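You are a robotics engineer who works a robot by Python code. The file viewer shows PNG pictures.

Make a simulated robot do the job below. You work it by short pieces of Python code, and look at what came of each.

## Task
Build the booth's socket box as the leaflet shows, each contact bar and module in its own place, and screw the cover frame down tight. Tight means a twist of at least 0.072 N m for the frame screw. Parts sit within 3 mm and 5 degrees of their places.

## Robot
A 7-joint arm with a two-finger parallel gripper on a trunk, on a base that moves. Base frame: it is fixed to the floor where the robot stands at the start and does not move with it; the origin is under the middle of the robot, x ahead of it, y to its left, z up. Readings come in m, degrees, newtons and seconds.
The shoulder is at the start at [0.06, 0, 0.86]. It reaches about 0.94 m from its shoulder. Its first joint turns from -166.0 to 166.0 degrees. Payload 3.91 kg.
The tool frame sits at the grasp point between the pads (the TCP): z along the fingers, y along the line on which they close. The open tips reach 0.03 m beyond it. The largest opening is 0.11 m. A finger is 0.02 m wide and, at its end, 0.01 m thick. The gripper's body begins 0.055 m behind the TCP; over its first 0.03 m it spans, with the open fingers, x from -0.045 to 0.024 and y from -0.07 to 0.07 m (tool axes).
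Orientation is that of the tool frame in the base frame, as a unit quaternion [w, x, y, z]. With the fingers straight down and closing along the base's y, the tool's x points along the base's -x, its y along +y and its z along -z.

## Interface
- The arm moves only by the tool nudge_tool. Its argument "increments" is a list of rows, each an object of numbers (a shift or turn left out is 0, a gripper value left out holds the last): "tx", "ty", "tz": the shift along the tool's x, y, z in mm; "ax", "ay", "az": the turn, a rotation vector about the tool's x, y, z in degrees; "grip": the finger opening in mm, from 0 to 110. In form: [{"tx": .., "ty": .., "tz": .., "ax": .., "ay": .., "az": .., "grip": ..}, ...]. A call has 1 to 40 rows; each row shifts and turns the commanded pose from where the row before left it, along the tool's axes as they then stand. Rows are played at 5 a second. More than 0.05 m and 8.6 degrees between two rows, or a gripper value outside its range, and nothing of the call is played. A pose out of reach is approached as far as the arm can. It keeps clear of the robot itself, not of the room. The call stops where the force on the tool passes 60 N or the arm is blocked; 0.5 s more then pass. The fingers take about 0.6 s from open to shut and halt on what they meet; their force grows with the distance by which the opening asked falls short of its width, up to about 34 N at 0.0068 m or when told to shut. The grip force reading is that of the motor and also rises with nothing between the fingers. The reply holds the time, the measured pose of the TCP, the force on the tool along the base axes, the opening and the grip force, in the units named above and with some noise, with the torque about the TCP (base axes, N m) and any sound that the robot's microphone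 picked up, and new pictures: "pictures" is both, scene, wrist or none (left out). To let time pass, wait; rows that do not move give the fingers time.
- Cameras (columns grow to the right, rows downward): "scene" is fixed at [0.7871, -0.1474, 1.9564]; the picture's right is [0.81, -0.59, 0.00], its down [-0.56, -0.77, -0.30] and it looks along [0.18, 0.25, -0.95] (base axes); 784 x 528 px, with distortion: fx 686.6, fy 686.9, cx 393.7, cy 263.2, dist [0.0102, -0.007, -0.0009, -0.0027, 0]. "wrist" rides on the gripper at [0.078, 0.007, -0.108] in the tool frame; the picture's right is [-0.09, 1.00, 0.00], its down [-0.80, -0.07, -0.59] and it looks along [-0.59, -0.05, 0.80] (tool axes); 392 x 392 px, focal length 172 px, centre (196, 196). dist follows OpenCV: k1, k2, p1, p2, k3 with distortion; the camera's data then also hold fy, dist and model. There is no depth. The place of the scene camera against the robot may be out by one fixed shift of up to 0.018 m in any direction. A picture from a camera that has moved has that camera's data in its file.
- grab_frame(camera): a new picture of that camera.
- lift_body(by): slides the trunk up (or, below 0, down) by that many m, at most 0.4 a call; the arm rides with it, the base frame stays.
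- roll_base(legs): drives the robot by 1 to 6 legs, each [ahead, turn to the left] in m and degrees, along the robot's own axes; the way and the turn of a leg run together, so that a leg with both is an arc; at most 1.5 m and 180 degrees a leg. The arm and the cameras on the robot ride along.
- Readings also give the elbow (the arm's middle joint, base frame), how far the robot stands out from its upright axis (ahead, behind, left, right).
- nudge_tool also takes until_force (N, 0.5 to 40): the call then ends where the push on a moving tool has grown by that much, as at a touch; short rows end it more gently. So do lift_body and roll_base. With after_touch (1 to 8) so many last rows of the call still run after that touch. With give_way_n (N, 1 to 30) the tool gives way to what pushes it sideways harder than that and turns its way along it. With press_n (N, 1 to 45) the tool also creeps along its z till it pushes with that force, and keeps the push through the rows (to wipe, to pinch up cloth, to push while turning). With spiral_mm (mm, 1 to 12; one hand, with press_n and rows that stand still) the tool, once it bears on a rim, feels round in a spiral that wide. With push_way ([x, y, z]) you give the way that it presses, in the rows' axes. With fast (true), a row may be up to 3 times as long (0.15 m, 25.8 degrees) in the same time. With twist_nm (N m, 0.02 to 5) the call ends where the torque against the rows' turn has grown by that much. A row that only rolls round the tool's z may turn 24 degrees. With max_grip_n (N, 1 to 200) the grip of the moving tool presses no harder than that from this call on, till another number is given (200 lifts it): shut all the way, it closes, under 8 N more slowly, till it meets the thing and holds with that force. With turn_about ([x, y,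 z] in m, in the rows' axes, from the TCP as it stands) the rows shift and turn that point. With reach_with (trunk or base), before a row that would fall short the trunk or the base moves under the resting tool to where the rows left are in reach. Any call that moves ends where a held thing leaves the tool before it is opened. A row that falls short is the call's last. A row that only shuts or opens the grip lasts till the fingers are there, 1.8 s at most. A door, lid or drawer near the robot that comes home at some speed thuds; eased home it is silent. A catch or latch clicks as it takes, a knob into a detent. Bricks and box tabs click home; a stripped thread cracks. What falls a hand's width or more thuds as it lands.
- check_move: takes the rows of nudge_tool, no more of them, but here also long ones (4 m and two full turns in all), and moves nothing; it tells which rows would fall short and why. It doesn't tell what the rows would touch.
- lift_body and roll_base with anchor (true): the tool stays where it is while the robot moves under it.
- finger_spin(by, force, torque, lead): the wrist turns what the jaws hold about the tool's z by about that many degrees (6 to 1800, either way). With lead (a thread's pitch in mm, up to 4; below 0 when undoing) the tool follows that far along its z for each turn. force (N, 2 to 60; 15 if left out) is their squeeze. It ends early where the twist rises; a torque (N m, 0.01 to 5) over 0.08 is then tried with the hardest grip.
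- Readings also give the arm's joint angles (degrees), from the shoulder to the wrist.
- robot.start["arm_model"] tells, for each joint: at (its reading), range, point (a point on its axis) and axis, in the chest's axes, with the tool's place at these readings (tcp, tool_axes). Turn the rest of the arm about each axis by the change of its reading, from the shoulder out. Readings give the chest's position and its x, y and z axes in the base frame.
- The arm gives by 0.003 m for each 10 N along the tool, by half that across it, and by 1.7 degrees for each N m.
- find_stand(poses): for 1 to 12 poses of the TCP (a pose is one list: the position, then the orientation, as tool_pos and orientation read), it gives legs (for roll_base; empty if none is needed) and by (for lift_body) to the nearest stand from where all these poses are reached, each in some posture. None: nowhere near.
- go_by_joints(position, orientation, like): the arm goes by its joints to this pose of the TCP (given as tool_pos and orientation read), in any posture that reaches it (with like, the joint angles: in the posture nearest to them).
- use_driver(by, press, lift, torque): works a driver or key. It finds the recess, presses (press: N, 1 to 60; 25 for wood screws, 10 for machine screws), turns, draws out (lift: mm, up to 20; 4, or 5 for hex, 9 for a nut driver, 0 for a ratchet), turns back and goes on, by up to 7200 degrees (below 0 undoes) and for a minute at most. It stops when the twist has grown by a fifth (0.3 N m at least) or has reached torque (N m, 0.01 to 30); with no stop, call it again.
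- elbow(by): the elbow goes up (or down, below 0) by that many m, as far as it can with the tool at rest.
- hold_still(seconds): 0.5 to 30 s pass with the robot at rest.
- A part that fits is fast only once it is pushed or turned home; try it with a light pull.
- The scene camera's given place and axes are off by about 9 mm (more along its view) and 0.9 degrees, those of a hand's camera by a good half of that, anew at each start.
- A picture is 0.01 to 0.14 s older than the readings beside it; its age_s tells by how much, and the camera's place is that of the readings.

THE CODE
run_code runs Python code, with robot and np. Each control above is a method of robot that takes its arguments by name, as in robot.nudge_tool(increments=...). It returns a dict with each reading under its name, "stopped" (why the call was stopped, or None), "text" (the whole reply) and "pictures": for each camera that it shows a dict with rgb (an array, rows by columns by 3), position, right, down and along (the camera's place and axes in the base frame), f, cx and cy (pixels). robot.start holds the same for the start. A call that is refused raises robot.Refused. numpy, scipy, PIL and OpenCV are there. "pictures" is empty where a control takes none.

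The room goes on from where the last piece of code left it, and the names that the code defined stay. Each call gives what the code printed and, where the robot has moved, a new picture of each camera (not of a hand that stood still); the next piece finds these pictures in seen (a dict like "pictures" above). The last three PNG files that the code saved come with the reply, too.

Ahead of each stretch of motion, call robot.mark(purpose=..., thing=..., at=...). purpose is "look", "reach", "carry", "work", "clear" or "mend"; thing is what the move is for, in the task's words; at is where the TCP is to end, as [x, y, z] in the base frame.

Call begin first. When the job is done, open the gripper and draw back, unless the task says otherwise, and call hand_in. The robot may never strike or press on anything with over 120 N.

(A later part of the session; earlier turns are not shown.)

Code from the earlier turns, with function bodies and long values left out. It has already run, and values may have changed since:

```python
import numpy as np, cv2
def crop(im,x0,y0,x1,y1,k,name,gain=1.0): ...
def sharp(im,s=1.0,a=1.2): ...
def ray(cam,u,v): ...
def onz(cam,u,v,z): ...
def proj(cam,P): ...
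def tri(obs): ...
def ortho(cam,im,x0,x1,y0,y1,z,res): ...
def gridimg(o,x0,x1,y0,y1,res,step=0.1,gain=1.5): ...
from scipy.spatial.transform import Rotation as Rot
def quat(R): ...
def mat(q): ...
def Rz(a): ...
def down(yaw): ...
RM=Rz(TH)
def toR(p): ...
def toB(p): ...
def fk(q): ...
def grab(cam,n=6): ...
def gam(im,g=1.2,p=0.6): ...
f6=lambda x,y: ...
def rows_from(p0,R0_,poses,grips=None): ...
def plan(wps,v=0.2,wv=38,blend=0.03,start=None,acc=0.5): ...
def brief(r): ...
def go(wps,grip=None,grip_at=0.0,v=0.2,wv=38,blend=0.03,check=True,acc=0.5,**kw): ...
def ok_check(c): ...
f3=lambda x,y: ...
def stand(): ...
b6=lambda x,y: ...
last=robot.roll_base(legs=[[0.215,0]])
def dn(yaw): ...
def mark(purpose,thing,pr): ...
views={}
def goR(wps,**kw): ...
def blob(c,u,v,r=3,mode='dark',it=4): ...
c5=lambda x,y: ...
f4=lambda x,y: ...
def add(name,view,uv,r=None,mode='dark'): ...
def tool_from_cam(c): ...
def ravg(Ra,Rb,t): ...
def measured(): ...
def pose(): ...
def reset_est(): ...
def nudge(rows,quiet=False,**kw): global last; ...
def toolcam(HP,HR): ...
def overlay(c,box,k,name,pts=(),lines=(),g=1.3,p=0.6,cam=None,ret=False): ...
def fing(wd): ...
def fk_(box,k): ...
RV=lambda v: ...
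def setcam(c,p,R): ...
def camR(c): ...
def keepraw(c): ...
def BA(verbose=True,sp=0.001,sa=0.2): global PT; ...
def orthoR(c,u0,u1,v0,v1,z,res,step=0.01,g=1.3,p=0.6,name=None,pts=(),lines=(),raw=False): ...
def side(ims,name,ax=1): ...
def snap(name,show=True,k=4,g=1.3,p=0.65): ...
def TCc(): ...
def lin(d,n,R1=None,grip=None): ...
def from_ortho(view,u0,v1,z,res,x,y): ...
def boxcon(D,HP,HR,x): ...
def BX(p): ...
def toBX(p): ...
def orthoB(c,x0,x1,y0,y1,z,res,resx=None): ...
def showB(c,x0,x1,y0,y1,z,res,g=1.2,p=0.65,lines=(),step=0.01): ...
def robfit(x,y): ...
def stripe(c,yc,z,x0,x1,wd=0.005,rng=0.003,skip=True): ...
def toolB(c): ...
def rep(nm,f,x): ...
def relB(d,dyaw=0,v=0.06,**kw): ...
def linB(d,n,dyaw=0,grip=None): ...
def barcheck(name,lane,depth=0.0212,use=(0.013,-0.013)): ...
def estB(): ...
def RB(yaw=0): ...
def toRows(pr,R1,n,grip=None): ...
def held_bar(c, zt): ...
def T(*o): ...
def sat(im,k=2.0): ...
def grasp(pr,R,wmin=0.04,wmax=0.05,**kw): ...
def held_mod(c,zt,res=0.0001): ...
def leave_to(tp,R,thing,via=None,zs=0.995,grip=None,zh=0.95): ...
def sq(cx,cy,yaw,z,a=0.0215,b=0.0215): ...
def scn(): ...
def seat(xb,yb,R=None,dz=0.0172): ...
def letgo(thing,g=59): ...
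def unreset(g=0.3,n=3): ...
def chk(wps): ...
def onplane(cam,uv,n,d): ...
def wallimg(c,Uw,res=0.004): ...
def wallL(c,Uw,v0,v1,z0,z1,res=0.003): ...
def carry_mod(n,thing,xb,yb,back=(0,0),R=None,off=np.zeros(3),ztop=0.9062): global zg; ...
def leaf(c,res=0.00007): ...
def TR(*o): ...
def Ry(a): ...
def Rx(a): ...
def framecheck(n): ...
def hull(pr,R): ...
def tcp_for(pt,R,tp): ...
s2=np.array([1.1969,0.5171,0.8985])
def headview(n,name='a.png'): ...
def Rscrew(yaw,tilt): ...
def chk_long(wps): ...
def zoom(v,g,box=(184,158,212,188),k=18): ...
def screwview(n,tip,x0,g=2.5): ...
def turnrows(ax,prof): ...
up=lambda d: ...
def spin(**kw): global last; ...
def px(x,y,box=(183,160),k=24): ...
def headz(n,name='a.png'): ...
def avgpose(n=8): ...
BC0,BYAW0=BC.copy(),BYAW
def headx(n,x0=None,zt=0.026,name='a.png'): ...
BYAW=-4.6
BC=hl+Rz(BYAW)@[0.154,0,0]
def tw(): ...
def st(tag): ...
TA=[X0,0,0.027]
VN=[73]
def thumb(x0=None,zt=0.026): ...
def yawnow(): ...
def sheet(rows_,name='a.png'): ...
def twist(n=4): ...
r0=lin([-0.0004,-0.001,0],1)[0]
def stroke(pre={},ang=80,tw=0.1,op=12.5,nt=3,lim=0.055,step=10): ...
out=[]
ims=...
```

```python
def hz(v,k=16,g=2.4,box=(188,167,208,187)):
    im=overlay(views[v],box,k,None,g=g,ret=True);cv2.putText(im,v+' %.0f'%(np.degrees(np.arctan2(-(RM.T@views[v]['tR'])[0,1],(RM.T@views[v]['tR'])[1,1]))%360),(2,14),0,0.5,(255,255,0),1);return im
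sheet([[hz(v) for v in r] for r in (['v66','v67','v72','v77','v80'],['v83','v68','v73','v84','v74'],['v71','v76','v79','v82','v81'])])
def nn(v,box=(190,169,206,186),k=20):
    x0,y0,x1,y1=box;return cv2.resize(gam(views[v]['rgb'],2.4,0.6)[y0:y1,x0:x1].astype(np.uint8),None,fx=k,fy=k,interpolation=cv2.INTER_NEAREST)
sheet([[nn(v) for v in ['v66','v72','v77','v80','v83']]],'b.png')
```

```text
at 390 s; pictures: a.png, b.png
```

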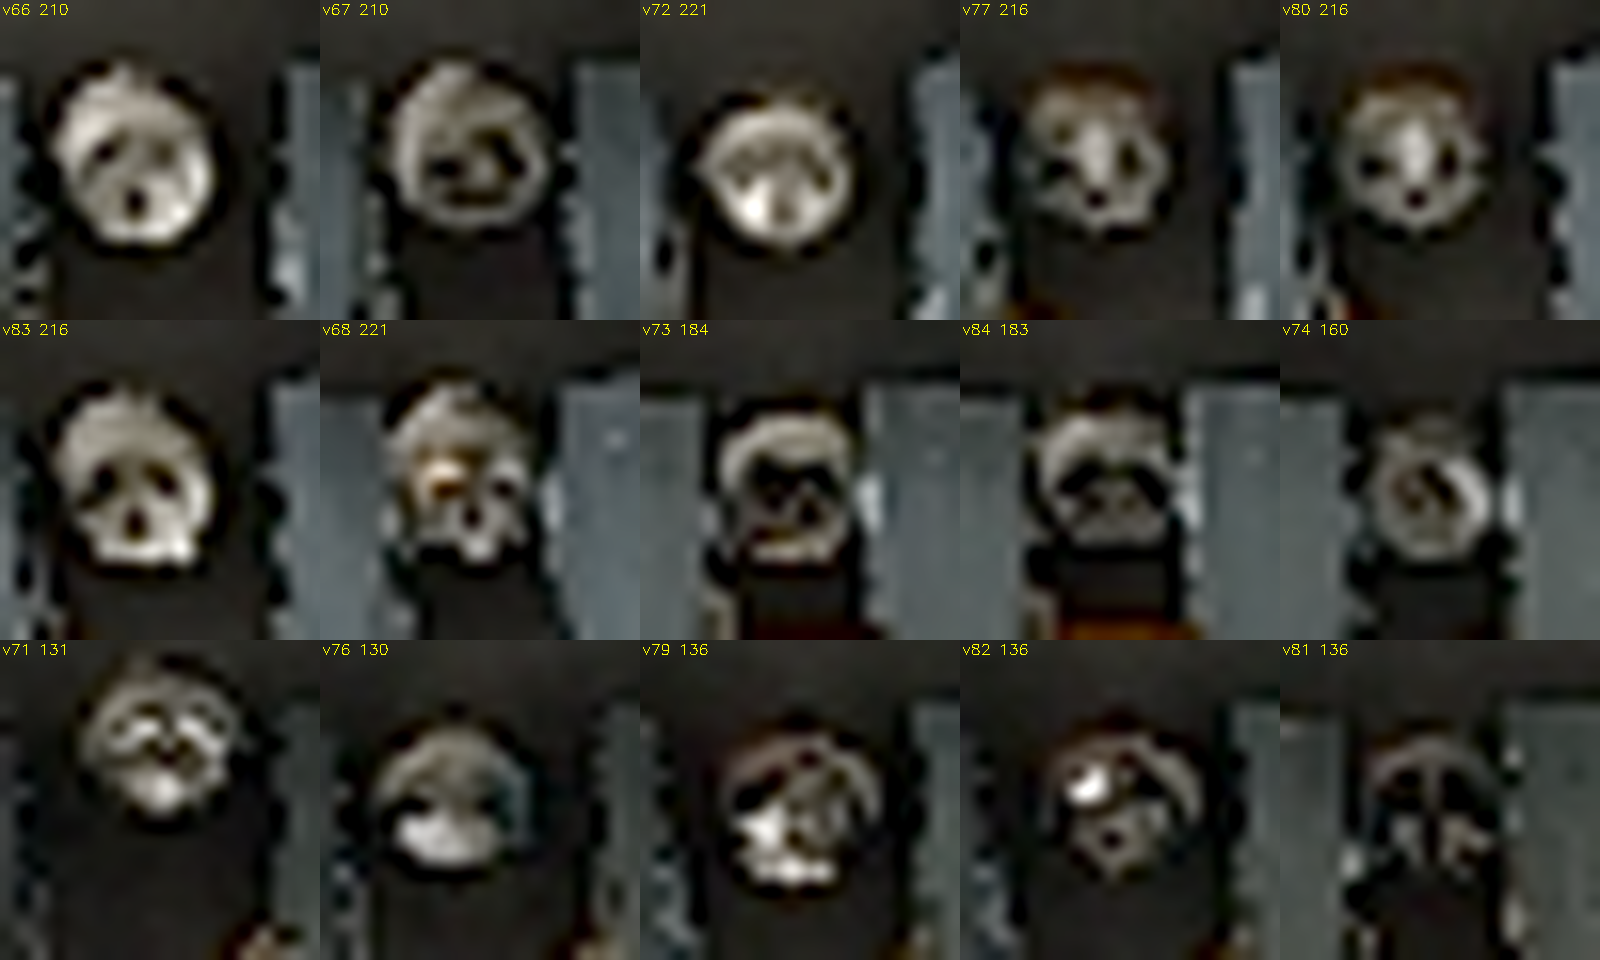

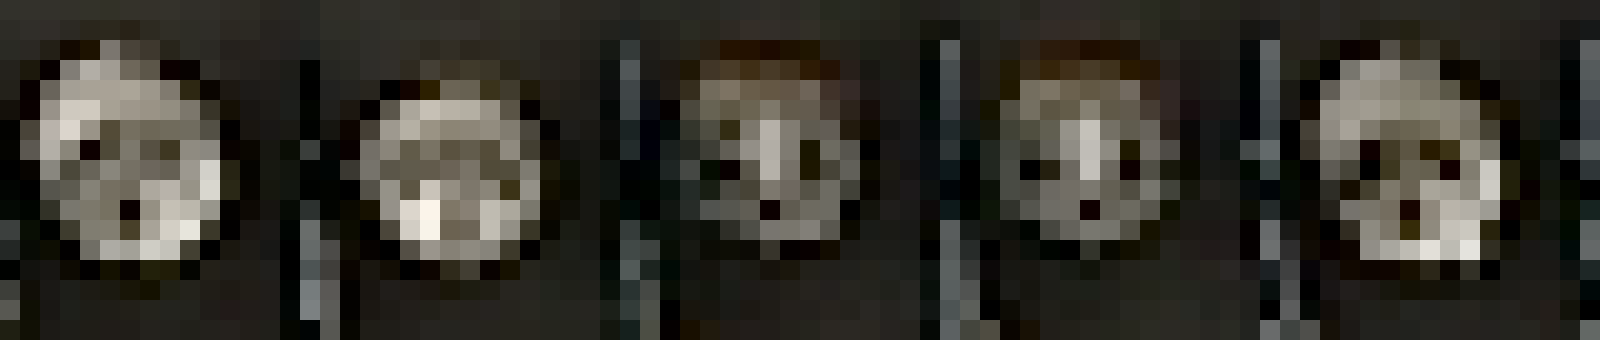

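```python
nudge([dict(grip=0),{}],quiet=True,max_grip_n=200);st(' hard');twist(3)
nudge([dict(az=3)]*7,quiet=True,turn_about=TA,twist_nm=0.10);st(' fwd ');twist(3)
c=headx('v%d'%VN[0]);VN[0]+=1
```

```text
hard t 390.3 p [0.5474 0.4285 0.954 ] yaw 183.1 F [-0.6 -1.4  1. ] T [-0.05  0.03  0.02] w 0.0078 gf 23.1 q3 40.1  []
  twist [0.026 0.064 0.017] mean 0.036 F [-0.1 -1.1  0.5]
 fwd  t 393.4 p [0.5474 0.4293 0.9538] yaw 162.1 F [-1.7 -3.   0.3] T [-0.06  0.06 -0.02] w 0.0073 gf 22.0 q3 35.5  []
  twist [-0.003 -0.004  0.015] mean 0.003 F [-1.3 -2.8 -0.1]
v85 [0.5479 0.4295 0.9537]
at 394 s; pictures: scene, wrist, a.png
```

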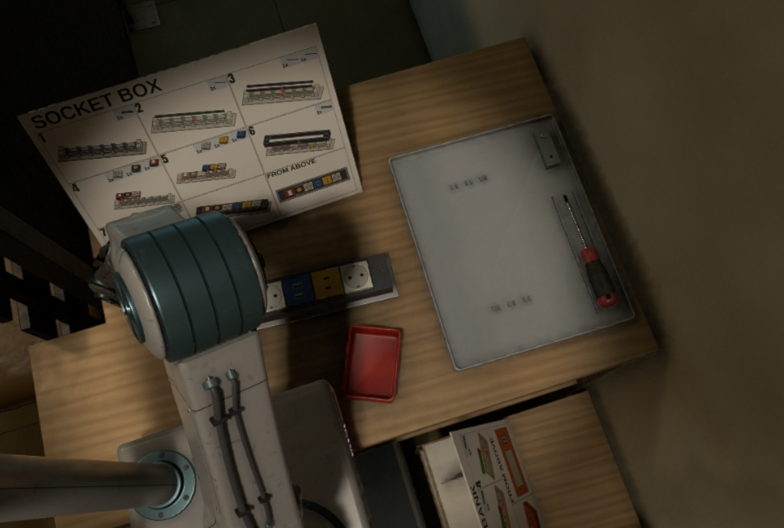

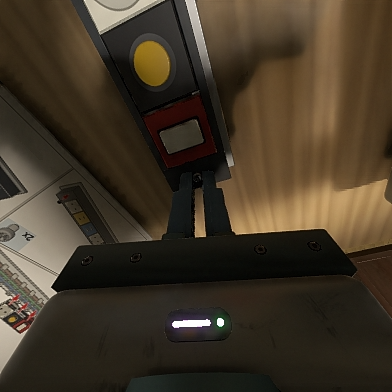

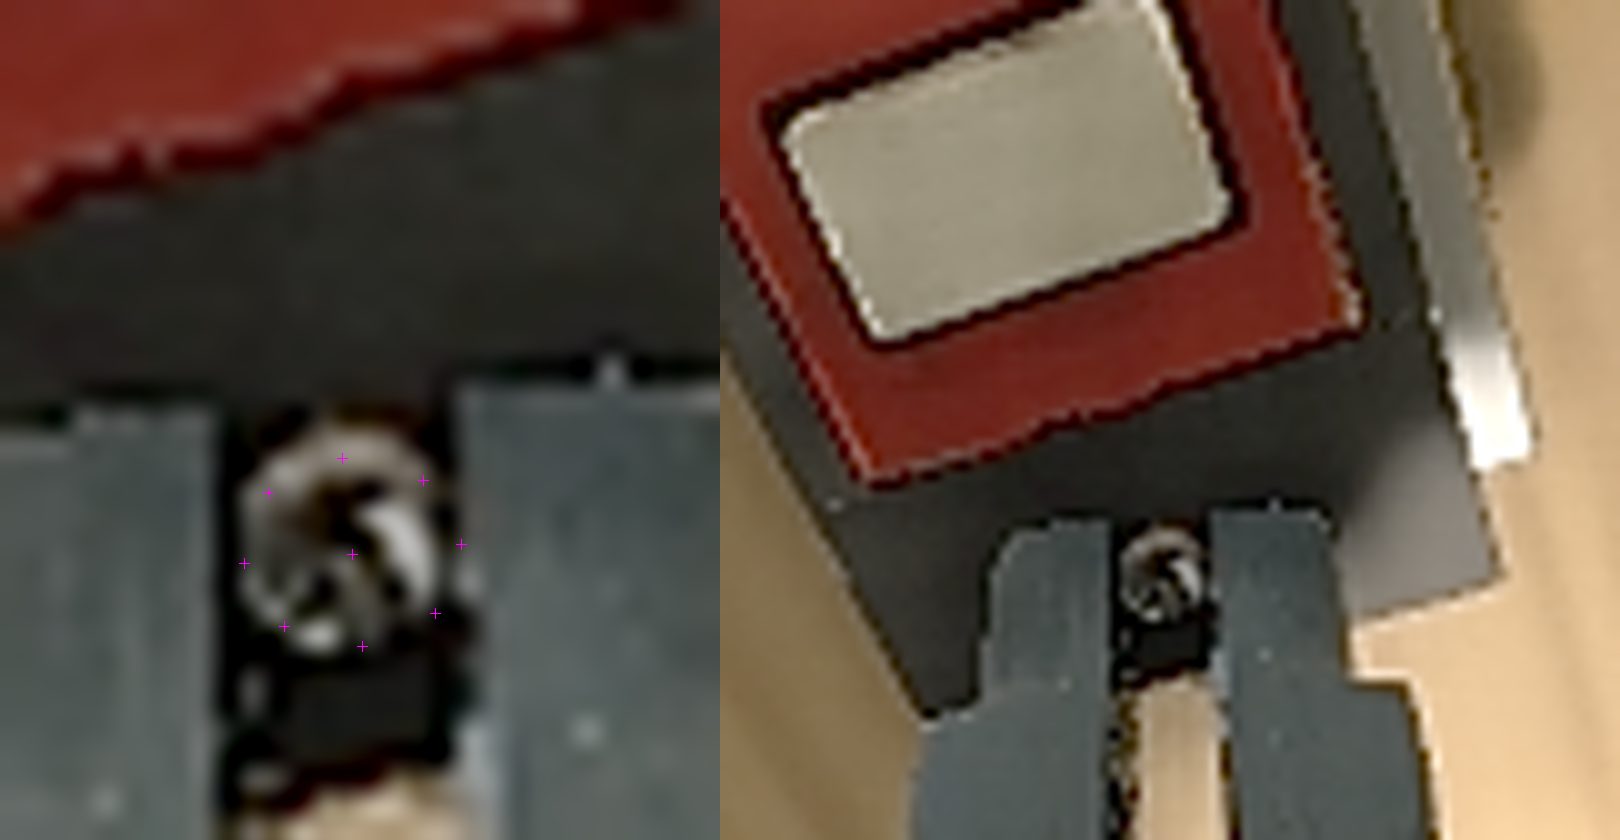

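```python
nudge([dict(grip=12.5)],quiet=True);thumb()
nudge([dict(az=-54/4)]*4,quiet=True,turn_about=TA);st(' back');thumb();reset_est()
print(VN)
sheet([[hz(v) for v in ['v66','v77','v83','v87','v86']],[nn(v) for v in ['v66','v77','v83','v87','v86']]])
```

```text
back t 396.5 p [0.5474 0.4258 0.9553] yaw 216.2 F [ 0.4 -0.2  0.4] T [-0.01  0.01  0.01] w 0.0123 gf 0.2 q3 47.2  []
[88]
at 396 s; pictures: scene, wrist, a.png
```

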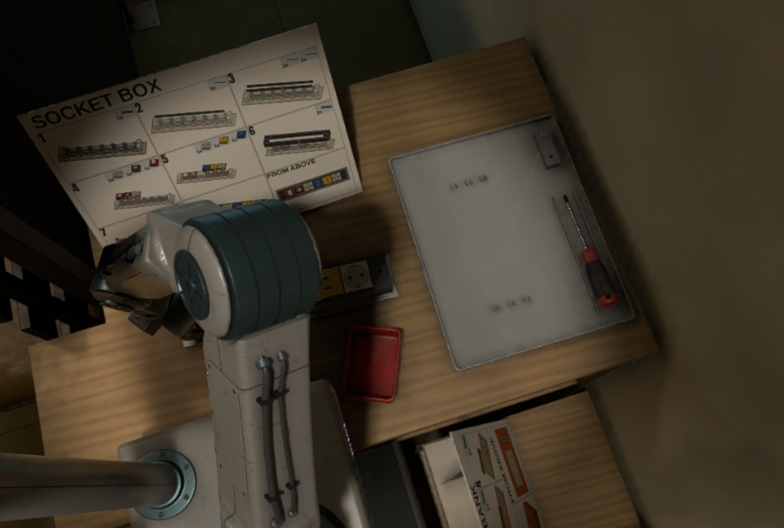

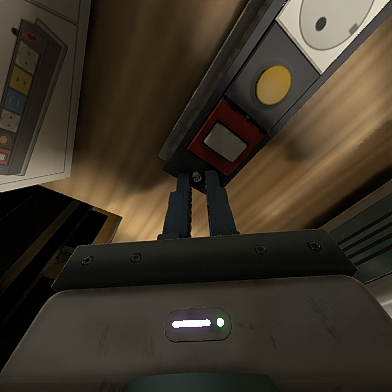

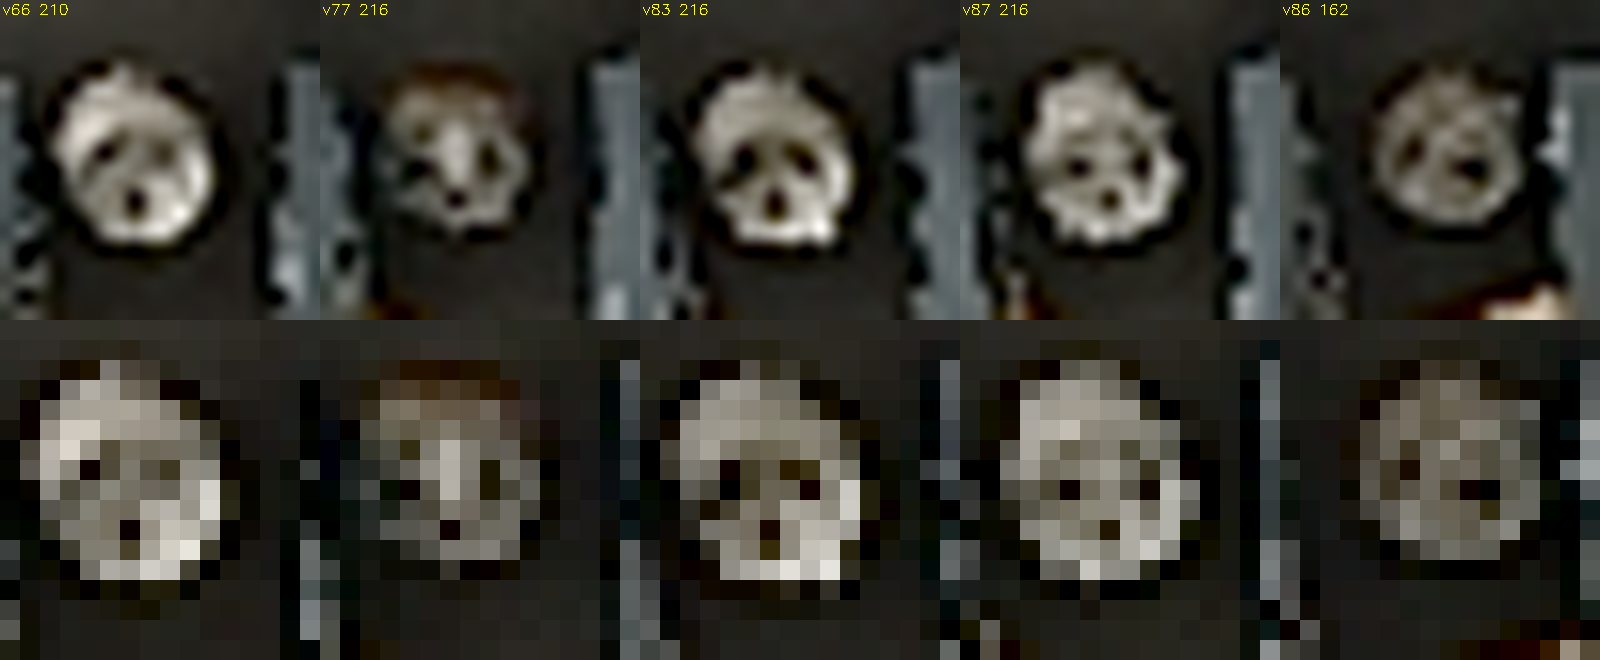

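```python
def ob(v,z=0.9225,x0=-0.172,x1=-0.132,res=0.0001):
    im=showB(views[v],x0,x1,-0.034,0.034,z,res,g=2.6,step=0.005);c=views[v]
    cv2.putText(im,v,(40,30),0,0.5,(255,255,255),1);return im
for v in('v83','v87','v86','v79'): print(v,toBX(toR(views[v]['position'])),toBX(toR(views[v]['tool'][0])))
side([ob(v) for v in('v83','v87','v86','v79')],'a.png')
```

```text
v83 [-0.0926  0.0457  1.0592] [-0.1587 -0.0041  0.9537]
v87 [-0.0928  0.0442  1.0607] [-0.1593 -0.0049  0.9551]
v86 [-0.0799 -0.0243  1.0599] [-0.1597 -0.      0.9549]
v79 [-0.0983 -0.0539  1.0597] [-0.1588  0.002   0.9539]
at 396 s; pictures: a.png
```

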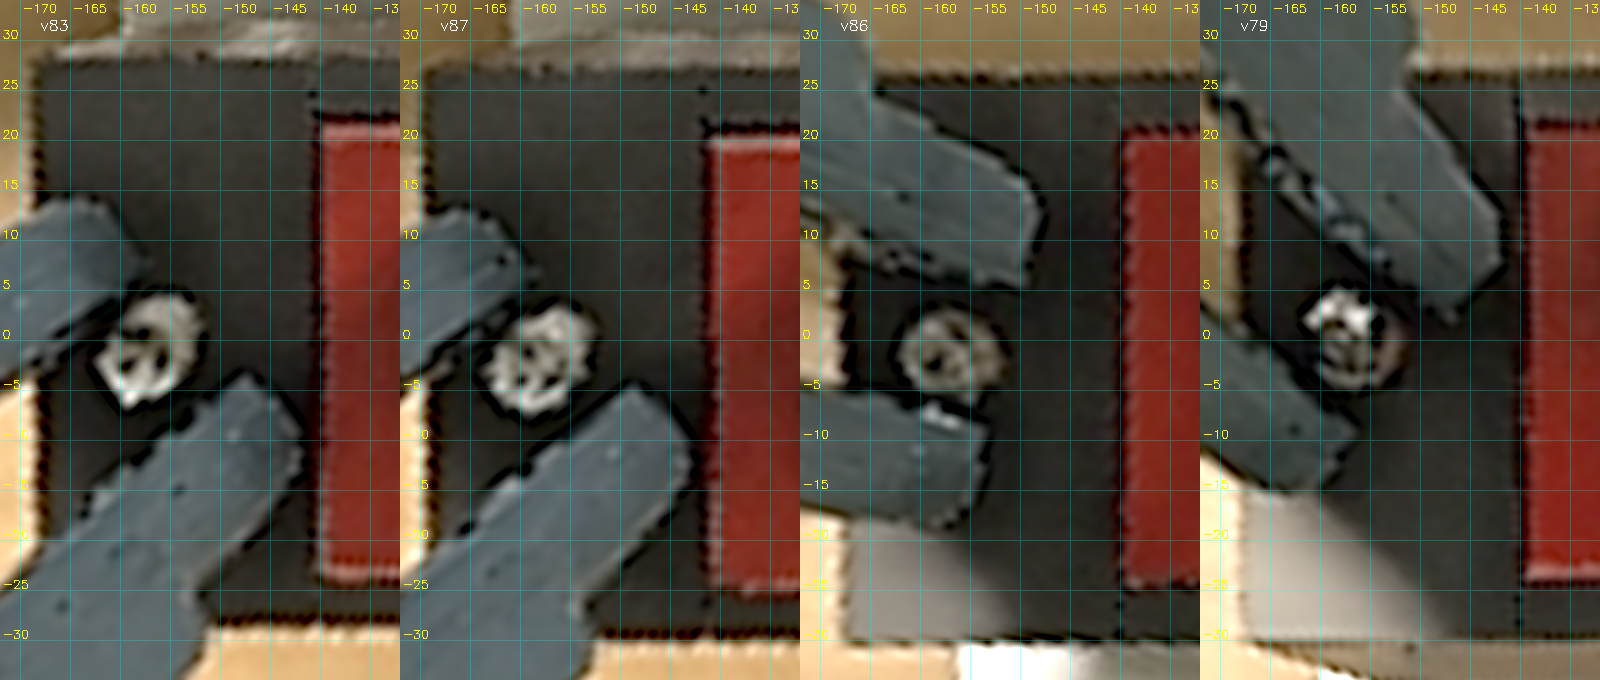

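```python
nudge([dict(ty=-0.6,tx=0.8,tz=0.5,grip=0),{},{}],quiet=True,max_grip_n=200);st(' shut');thumb()
nudge([dict(az=9)]*5,quiet=True,turn_about=TA,twist_nm=0.14);st(' fwd ');twist(3);thumb()
sheet([[hz(v) for v in ['v87','v88','v89']],[nn(v) for v in ['v87','v88','v89']]])
```

```text
shut t 397.1 p [0.547  0.4257 0.9555] yaw 216.2 F [ 0.7 -0.8  3.1] T [-0.01 -0.01  0.03] w 0.0079 gf 33.8 q3 47.2  []
 fwd  t 398.5 p [0.548  0.4294 0.9536] yaw 171.5 F [ 0.5 -3.6  0.3] T [-0.11  0.03  0.07] w 0.0073 gf 34.5 q3 37.7  []
  twist [0.089 0.052 0.02 ] mean 0.054 F [ 1.7 -4.1  0.1]
at 399 s; pictures: scene, wrist, a.png
```

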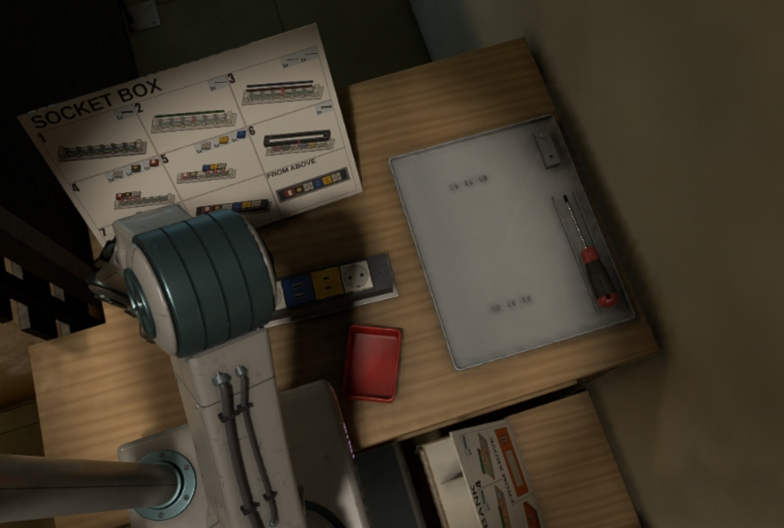

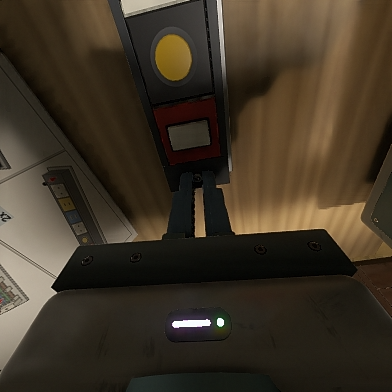

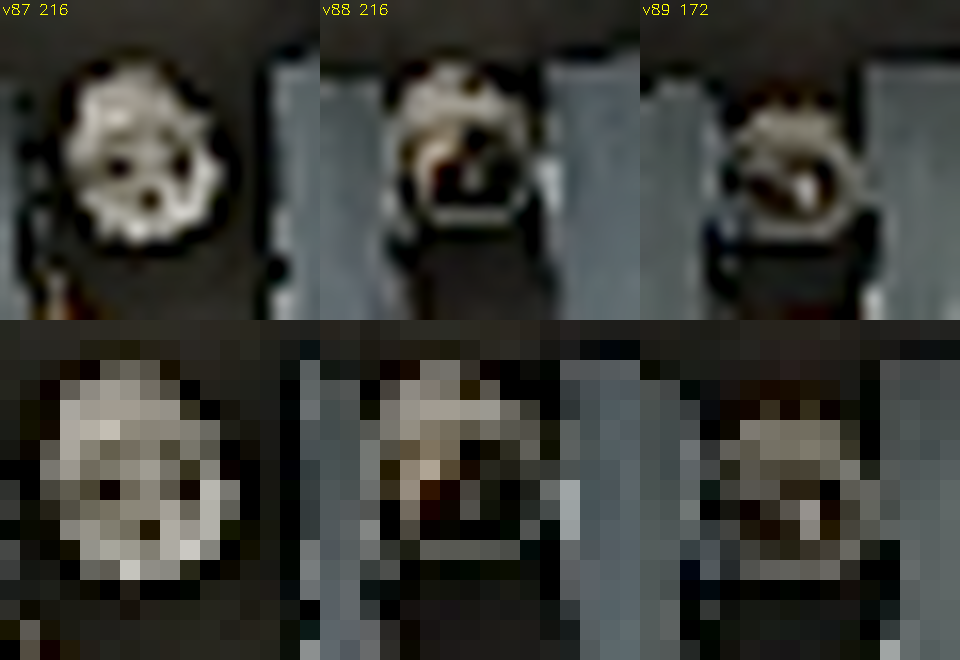

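```python
nudge([dict(grip=12.5,tz=-0.4)],quiet=True);thumb()
nudge([dict(az=-15)]*3,quiet=True,turn_about=TA);st(' back');thumb();reset_est()
print(VN)
sheet([[hz(v) for v in ['v83','v87','v91','v86','v90']],[nn(v) for v in ['v83','v87','v91','v86','v90']]])
```

```text
back t 401.4 p [0.5507 0.4269 0.9534] yaw 216.1 F [ 0.3 -0.1 -0.6] T [0.   0.   0.03] w 0.0118 gf 0.1 q3 47.3  []
[92]
at 401 s; pictures: scene, wrist, a.png
```

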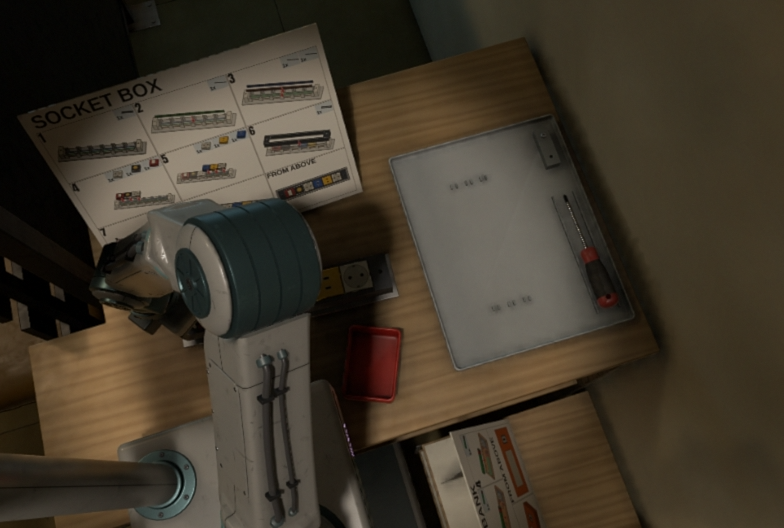

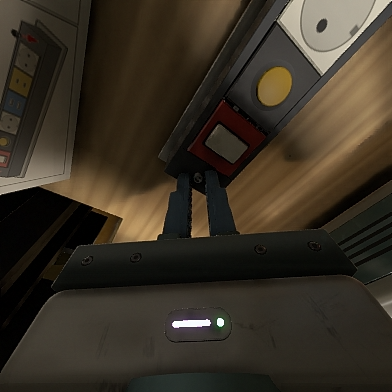

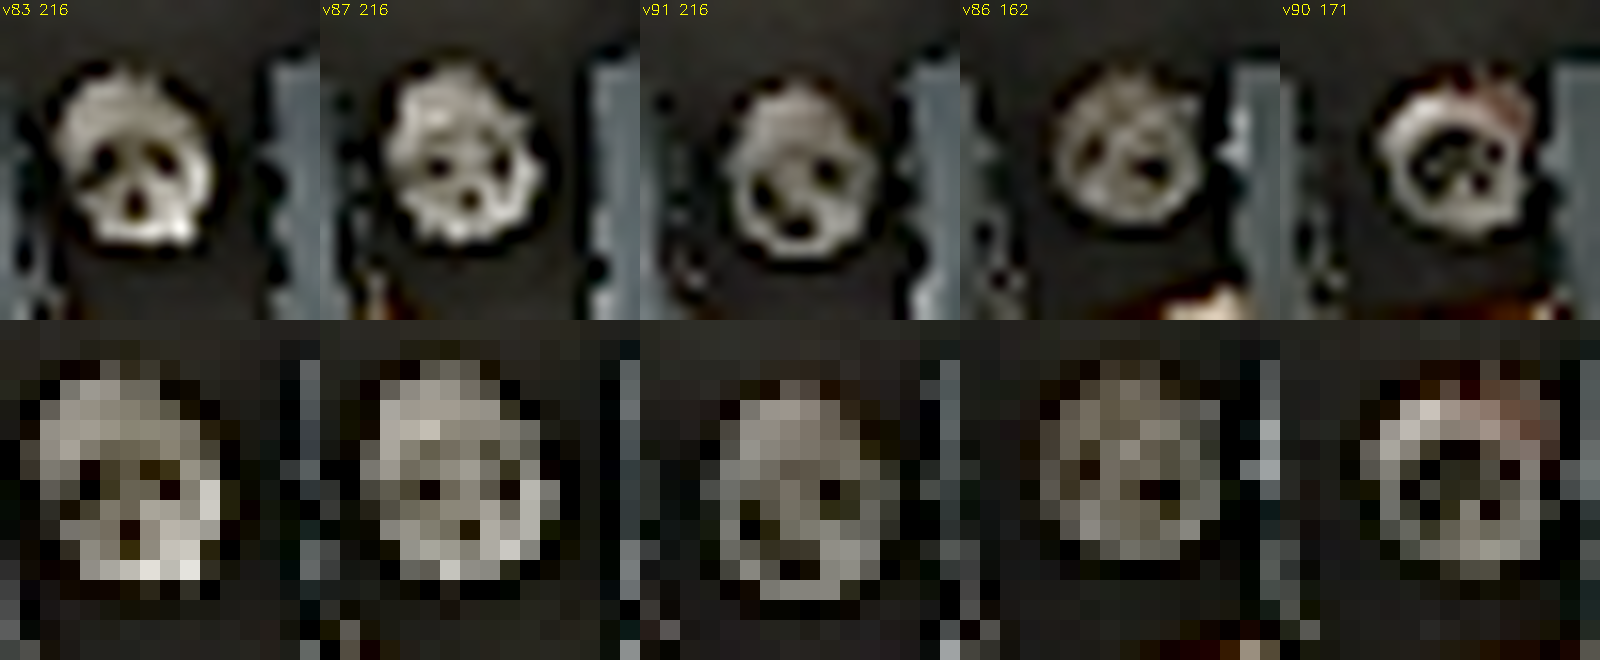

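```python
from scipy.ndimage import map_coordinates, gaussian_filter
def sampR(c,P):
    uv=proj(c,toB(np.array(P)));g_=c['rgb'].mean(-1)
    return map_coordinates(g_,[uv[...,1],uv[...,0]],order=1)
def mkbox(bc,by): return lambda p:bc+np.asarray(p,float)@Rz(by).T
def edgepos(c,B,axis,c0,rng,z,half=0.003,ch=None):
    t=np.arange(c0-half,c0+half,0.00005);o=np.linspace(*rng,30);T,O=np.meshgrid(t,o)
    P=np.stack([T,O,np.full_like(T,z)] if axis==0 else [O,T,np.full_like(T,z)],-1)
    if ch is None: v=sampR(c,B(P)).mean(0)
    else:
        uv=proj(c,toB(B(P)));v=map_coordinates(ch(c['rgb']),[uv[...,1],uv[...,0]],order=1).mean(0)
    d=np.abs(np.gradient(gaussian_filter(v,4)));d=np.clip(d-0.5*d.max(),0,None);return (d*t).sum()/d.sum()
Bmid=mkbox(np.array([0.6863,0.4416,0]),-12.0);Bnow=mkbox(BC.copy(),BYAW);Bold=mkbox(BC0,BYAW0)
red=lambda a:a[...,0]-a[...,1]
ims=[]
for v,B in [('v59',Bold),('v60',Bold),('v62',Bold),('v66',Bmid),('v72',Bnow),('v77',Bnow),('v80',Bnow),('v83',Bnow),('v87',Bnow),('v91',Bnow),('v90',Bnow),('v86',Bnow)]:
    c=views[v];z=0.9225
    xm=edgepos(c,B,0,-0.140,(0.0,0.018),z);xr=edgepos(c,B,0,-0.1285,(-0.012,0.010),z)
    ya=edgepos(c,B,1,0.0145,(-0.124,-0.112),z,0.004);yb=edgepos(c,B,1,-0.018,(-0.124,-0.112),z,0.004)
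    yf=edgepos(c,B,1,-0.029,(-0.14,-0.12),z)
    print(v,np.round(np.array([xm,xr,ya,yb,yf])*1000,2))
    ox,oy=xr+0.1285,yf+0.0285
    xs=np.arange(-0.165,-0.147,0.00006);ys=np.arange(0.009,-0.009,-0.00006);X,Y=np.meshgrid(xs+ox,ys+oy)
    uv=proj(c,toB(B(np.stack([X,Y,np.full_like(X,z)],-1)))).astype(np.float32)
    o=gam(cv2.remap(c['rgb'].astype(np.float32),uv[...,0],uv[...,1],cv2.INTER_CUBIC),2.4,0.6).astype(np.uint8)[:300,:300].copy()
    for k in range(0,300,50): cv2.line(o,(k,0),(k,300),(0,160,160),1);cv2.line(o,(0,k),(300,k),(0,160,160),1)
    cv2.putText(o,v,(2,14),0,0.5,(255,255,0),1);ims.append(o)
sheet([ims[:4],ims[4:8],ims[8:]])
```

```text
v59 [-137.82 -126.53   14.65  -16.48  -29.96]
v60 [-137.49 -126.16   14.62  -16.43  -30.03]
v62 [-137.5  -125.78   13.65  -17.69  -30.25]
v66 [-138.33 -126.37   13.42  -17.91  -28.47]
v72 [-139.06 -126.85   12.53  -19.14  -29.67]
v77 [-139.75 -127.63   12.45  -19.23  -29.92]
v80 [-139.59 -127.57   12.67  -19.17  -30.01]
v83 [-139.68 -127.72   13.67  -17.96  -28.83]
v87 [-140.66 -128.63   12.77  -19.1   -30.16]
v91 [-138.15 -126.38   12.97  -18.74  -29.63]
v90 [-139.12 -127.58   14.19  -16.98  -30.29]
v86 [-139.26 -127.78   14.52  -16.76  -30.35]
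at 401 s; pictures: a.png
```

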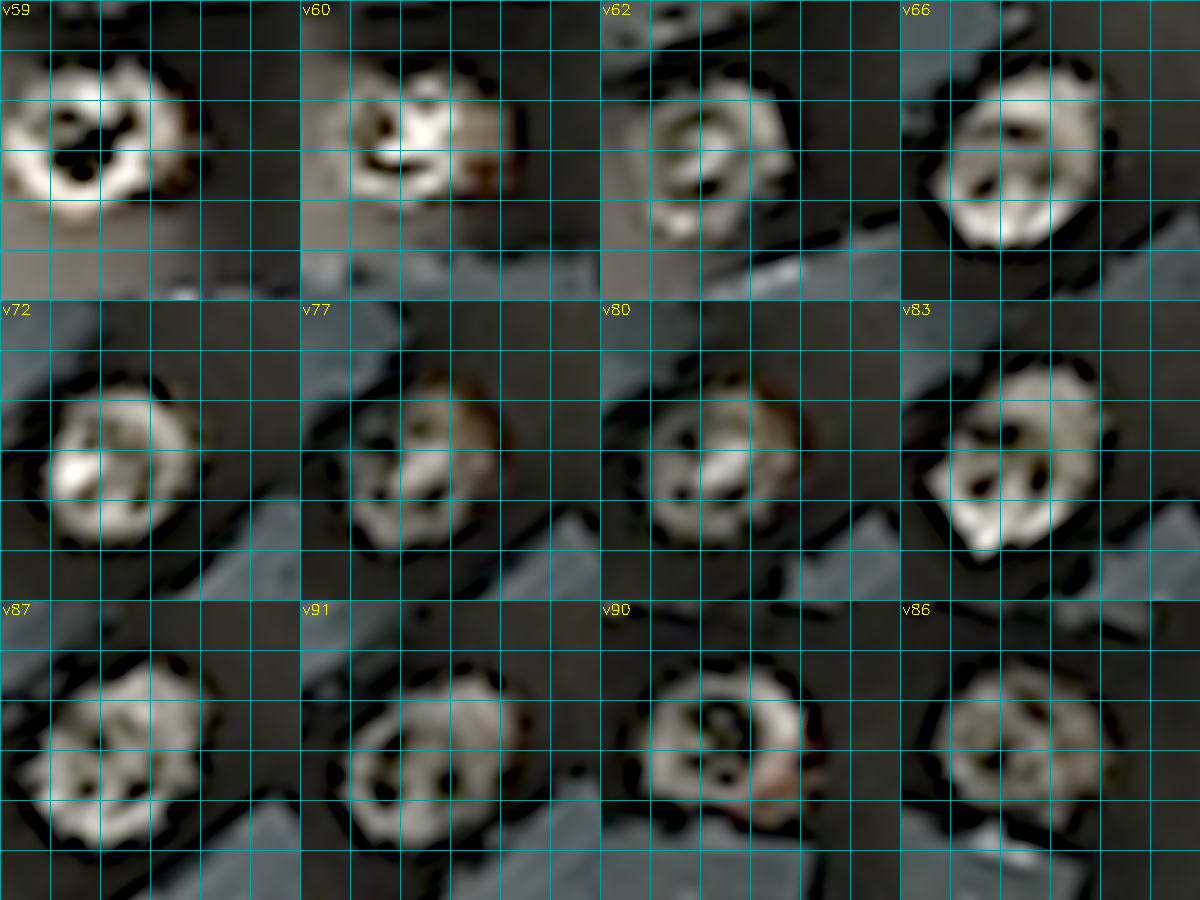

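```python
nudge([dict(grip=0),{},{}],quiet=True,max_grip_n=200);st(' shut')
nudge([dict(az=15)]*5,quiet=True,turn_about=TA,twist_nm=0.13);st(' fwd ');twist(1);print(last['text'][-400:])
sheet([[thumb()]])
```

```text
shut t 402.4 p [0.5507 0.4267 0.9536] yaw 215.9 F [ 0.6 -0.7  0.4] T [-0.04 -0.    0.01] w 0.0077 gf 34.2 q3 47.2  []
 fwd  t 403.8 p [0.5488 0.43   0.9542] yaw 179.5 F [ 0.8 -1.9  1. ] T [ 0.03 -0.04  0.04] w 0.0077 gf 33.5 q3 39.6 stopped in row 3: the torque grew by the amount asked; the commanded pose is now the measured one []
  twist [0.05] mean 0.050 F [ 0.8 -1.9  1. ]
 tool's z of: [200.0, -160.0]
trunk travel left (down, up): [-0.606, 0.004]
robot x, y, heading: [0.5517, -0.1411, -18.2]
stands out: [0.25, 0.251, 0.447, 0.258]
chest position: [0.551, -0.1375, 1.1608]
chest axes: [[0.9509, -0.3094, 0.0001], [0.3094, 0.9509, 0.0], [-0.0001, 0.0, 1.0]]
stops so far: 1
stopped in row 3: the torque grew by the amount asked; the commanded pose is now the measured one
at 404 s; pictures: scene, wrist, a.png
```

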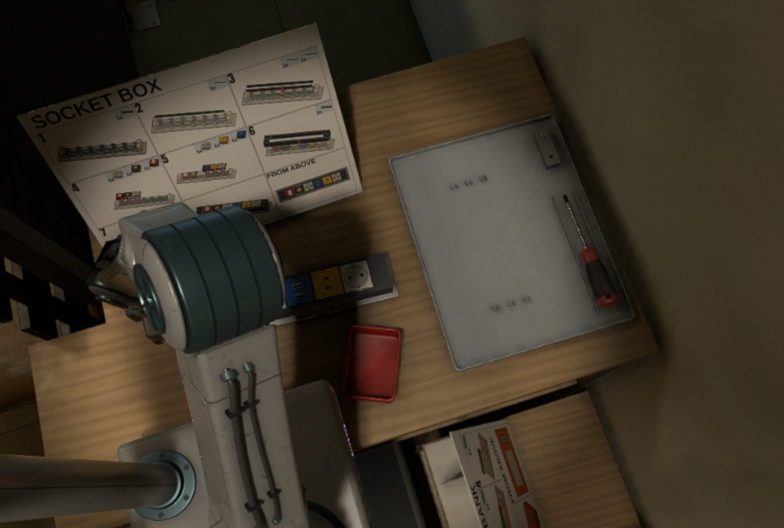

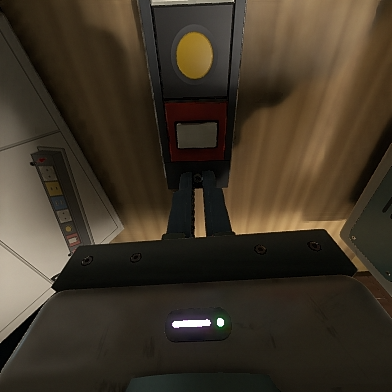

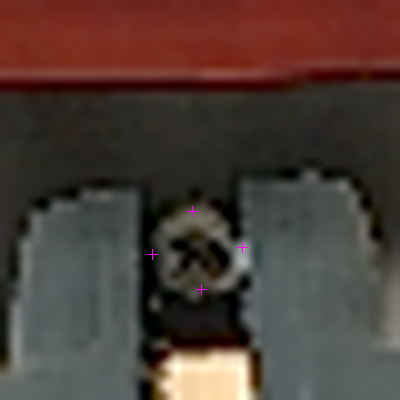

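```python
mark('work','frame screw',toR(pose()[0])+[0,0,0.003])
nudge([dict(grip=12.5)],quiet=True)
nudge([dict(tz=0.4)]*10,quiet=True,until_force=2.0);st(' frame');c1=snap('t1',show=False);print(toR(c1['tool'][0]))
nudge([dict(tz=-4),dict(tz=-4.5),dict(grip=1.5,tx=1),dict(tx=1),{}],quiet=True);st(' up')
nudge([dict(tz=0.5)]*20,quiet=True,until_force=2.0);st(' head');c2=snap('t2',show=False);print(toR(c2['tool'][0]))
side([overlay(c,(140,0,260,210),5,None,g=2.0,ret=True) for c in(c1,c2)],'a.png')
```

```text
frame t 405.8 p [0.5498 0.429  0.9518] yaw 179.5 F [-0.7 -0.8  1.6] T [-0.02  0.02 -0.02] w 0.0127 gf 0.1 q3 39.4 stopped in row 5: the force on the tool changed by as much as was asked; the commanded pose now lies on the row's line, as far along as the tool got []
[0.5491 0.429  0.9528]
 up t 407.5 p [0.5499 0.4289 0.9605] yaw 179.5 F [-0.  -0.2  0. ] T [ 0.02 -0.03  0.04] w 0.0001 gf 26.9 q3 40.7  []
 head t 409.8 p [0.5505 0.4274 0.9567] yaw 179.5 F [ 0.3 -0.4  0.4] T [-0.01 -0.01  0.02] w 0.0001 gf 26.5 q3 40.1 stopped in row 9: the force on the tool changed by as much as was asked; the commanded pose now lies on the row's line, as far along as the tool got []
[0.5503 0.4279 0.957 ]
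at 410 s; pictures: scene, wrist, a.png
```

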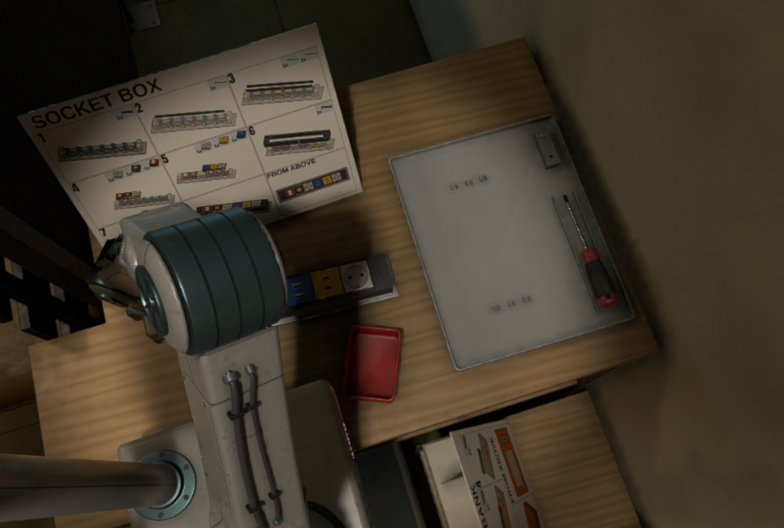

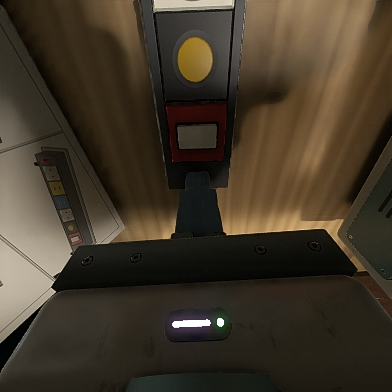

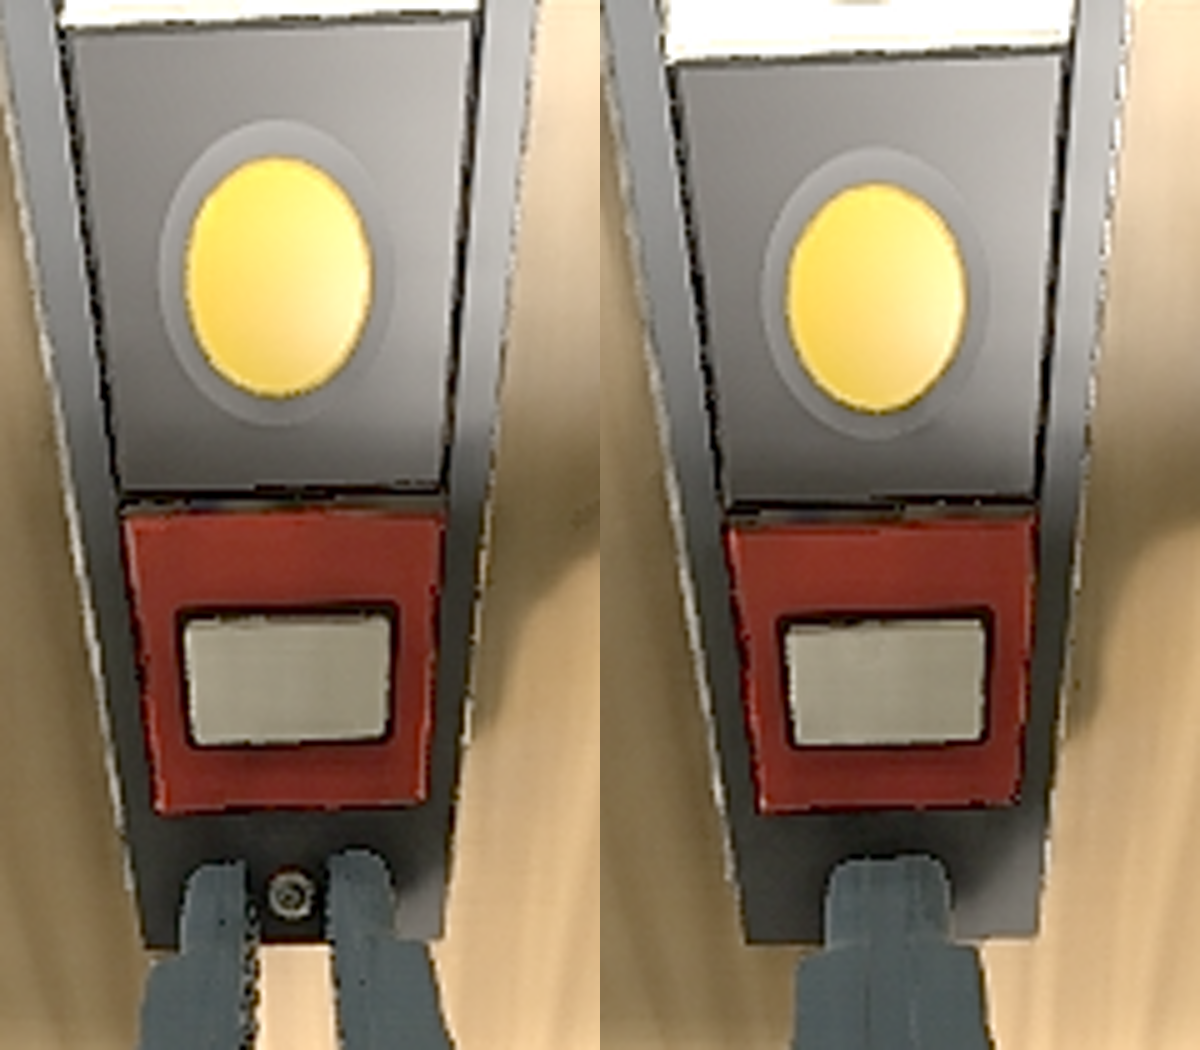

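```python
from scipy.optimize import least_squares
def reg(ca,cb,B,z=0.924,xr=(-0.142,-0.045),yr=(-0.024,0.024),sig=1.0):
    X,Y=np.meshgrid(np.arange(*xr,0.0006),np.arange(*yr,0.0006));P=toB(B(np.stack([X,Y,np.full_like(X,z)],-1))).reshape(-1,3)
    ia,ib=[gaussian_filter(np.sqrt(c['rgb']),(sig,sig,0)) for c in(ca,cb)]
    S=lambda im,uv:np.stack([map_coordinates(im[...,k],[uv[:,1],uv[:,0]],order=1,mode='nearest') for k in range(3)],-1)
    va=S(ia,proj(ca,P));tip=cb['tool'][0]+cb['tool'][1]@np.array([0.004,0,0.0295])
    def f(x):
        Q=(P-tip)@Rot.from_rotvec(x[3:6]*0.01).as_matrix().T+tip+x[:3]*0.001
        return (S(ib,proj(cb,Q))*(1+0.1*x[6])-va).ravel()
    r=least_squares(f,np.ones(7)*0.01,diff_step=None,x_scale=1,loss='soft_l1',f_scale=0.3,jac=lambda x:np.stack([(f(x+e*0.03)-f(x-e*0.03))/0.06 for e in np.eye(7)],1))
    return r.x,np.sqrt(np.mean(r.fun**2))
x,e=reg(c1,c2,Bnow);print(x,e)
tipf=lambda c:toR(c['tool'][0]+c['tool'][1]@np.array([0.004,0,0.0295]))
print('head over frame mm',(tipf(c2)[2]-tipf(c1)[2])*1000-x[2])
for v in ['v47','v48','v49','v50','v51','v52']: print(v,toR(views[v]['tool'][0]),views[v]['w'])
ims=[]
for v in ['v48','v49','v50','v51','v52']:
    c=views[v];row=[]
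    for P in([1.198,0.5563,0.902],s2 if 's2' in globals() else [1.198,0.525,0.902]):
        u,w_=proj(c,toB(np.array(P)[:3])).round().astype(int);u=int(np.clip(u,12,380));w_=int(np.clip(w_,12,380))
        row.append(overlay(c,(u-12,w_-12,u+12,w_+12),13,None,g=1.8,ret=True))
    ims.append(np.concatenate(row,0))
side(ims,'a.png')
```

```text
[-0.6829 -0.7342  0.3698  1.3267  0.0069  0.0641  0.0925] 0.3296556674265341
head over frame mm 3.7591862948828614
v47 [0.7125 0.4068 0.9329] 0.0578
v48 [0.7128 0.4071 0.9328] 0.0578
v49 [1.1971 0.517  0.9421] 0.0194
v50 [1.1971 0.5175 0.9302] 0.0136
v51 [1.1975 0.5163 0.9308] 0.0078
v52 [1.1979 0.516  0.9614] 0.0078
at 410 s; pictures: a.png
```

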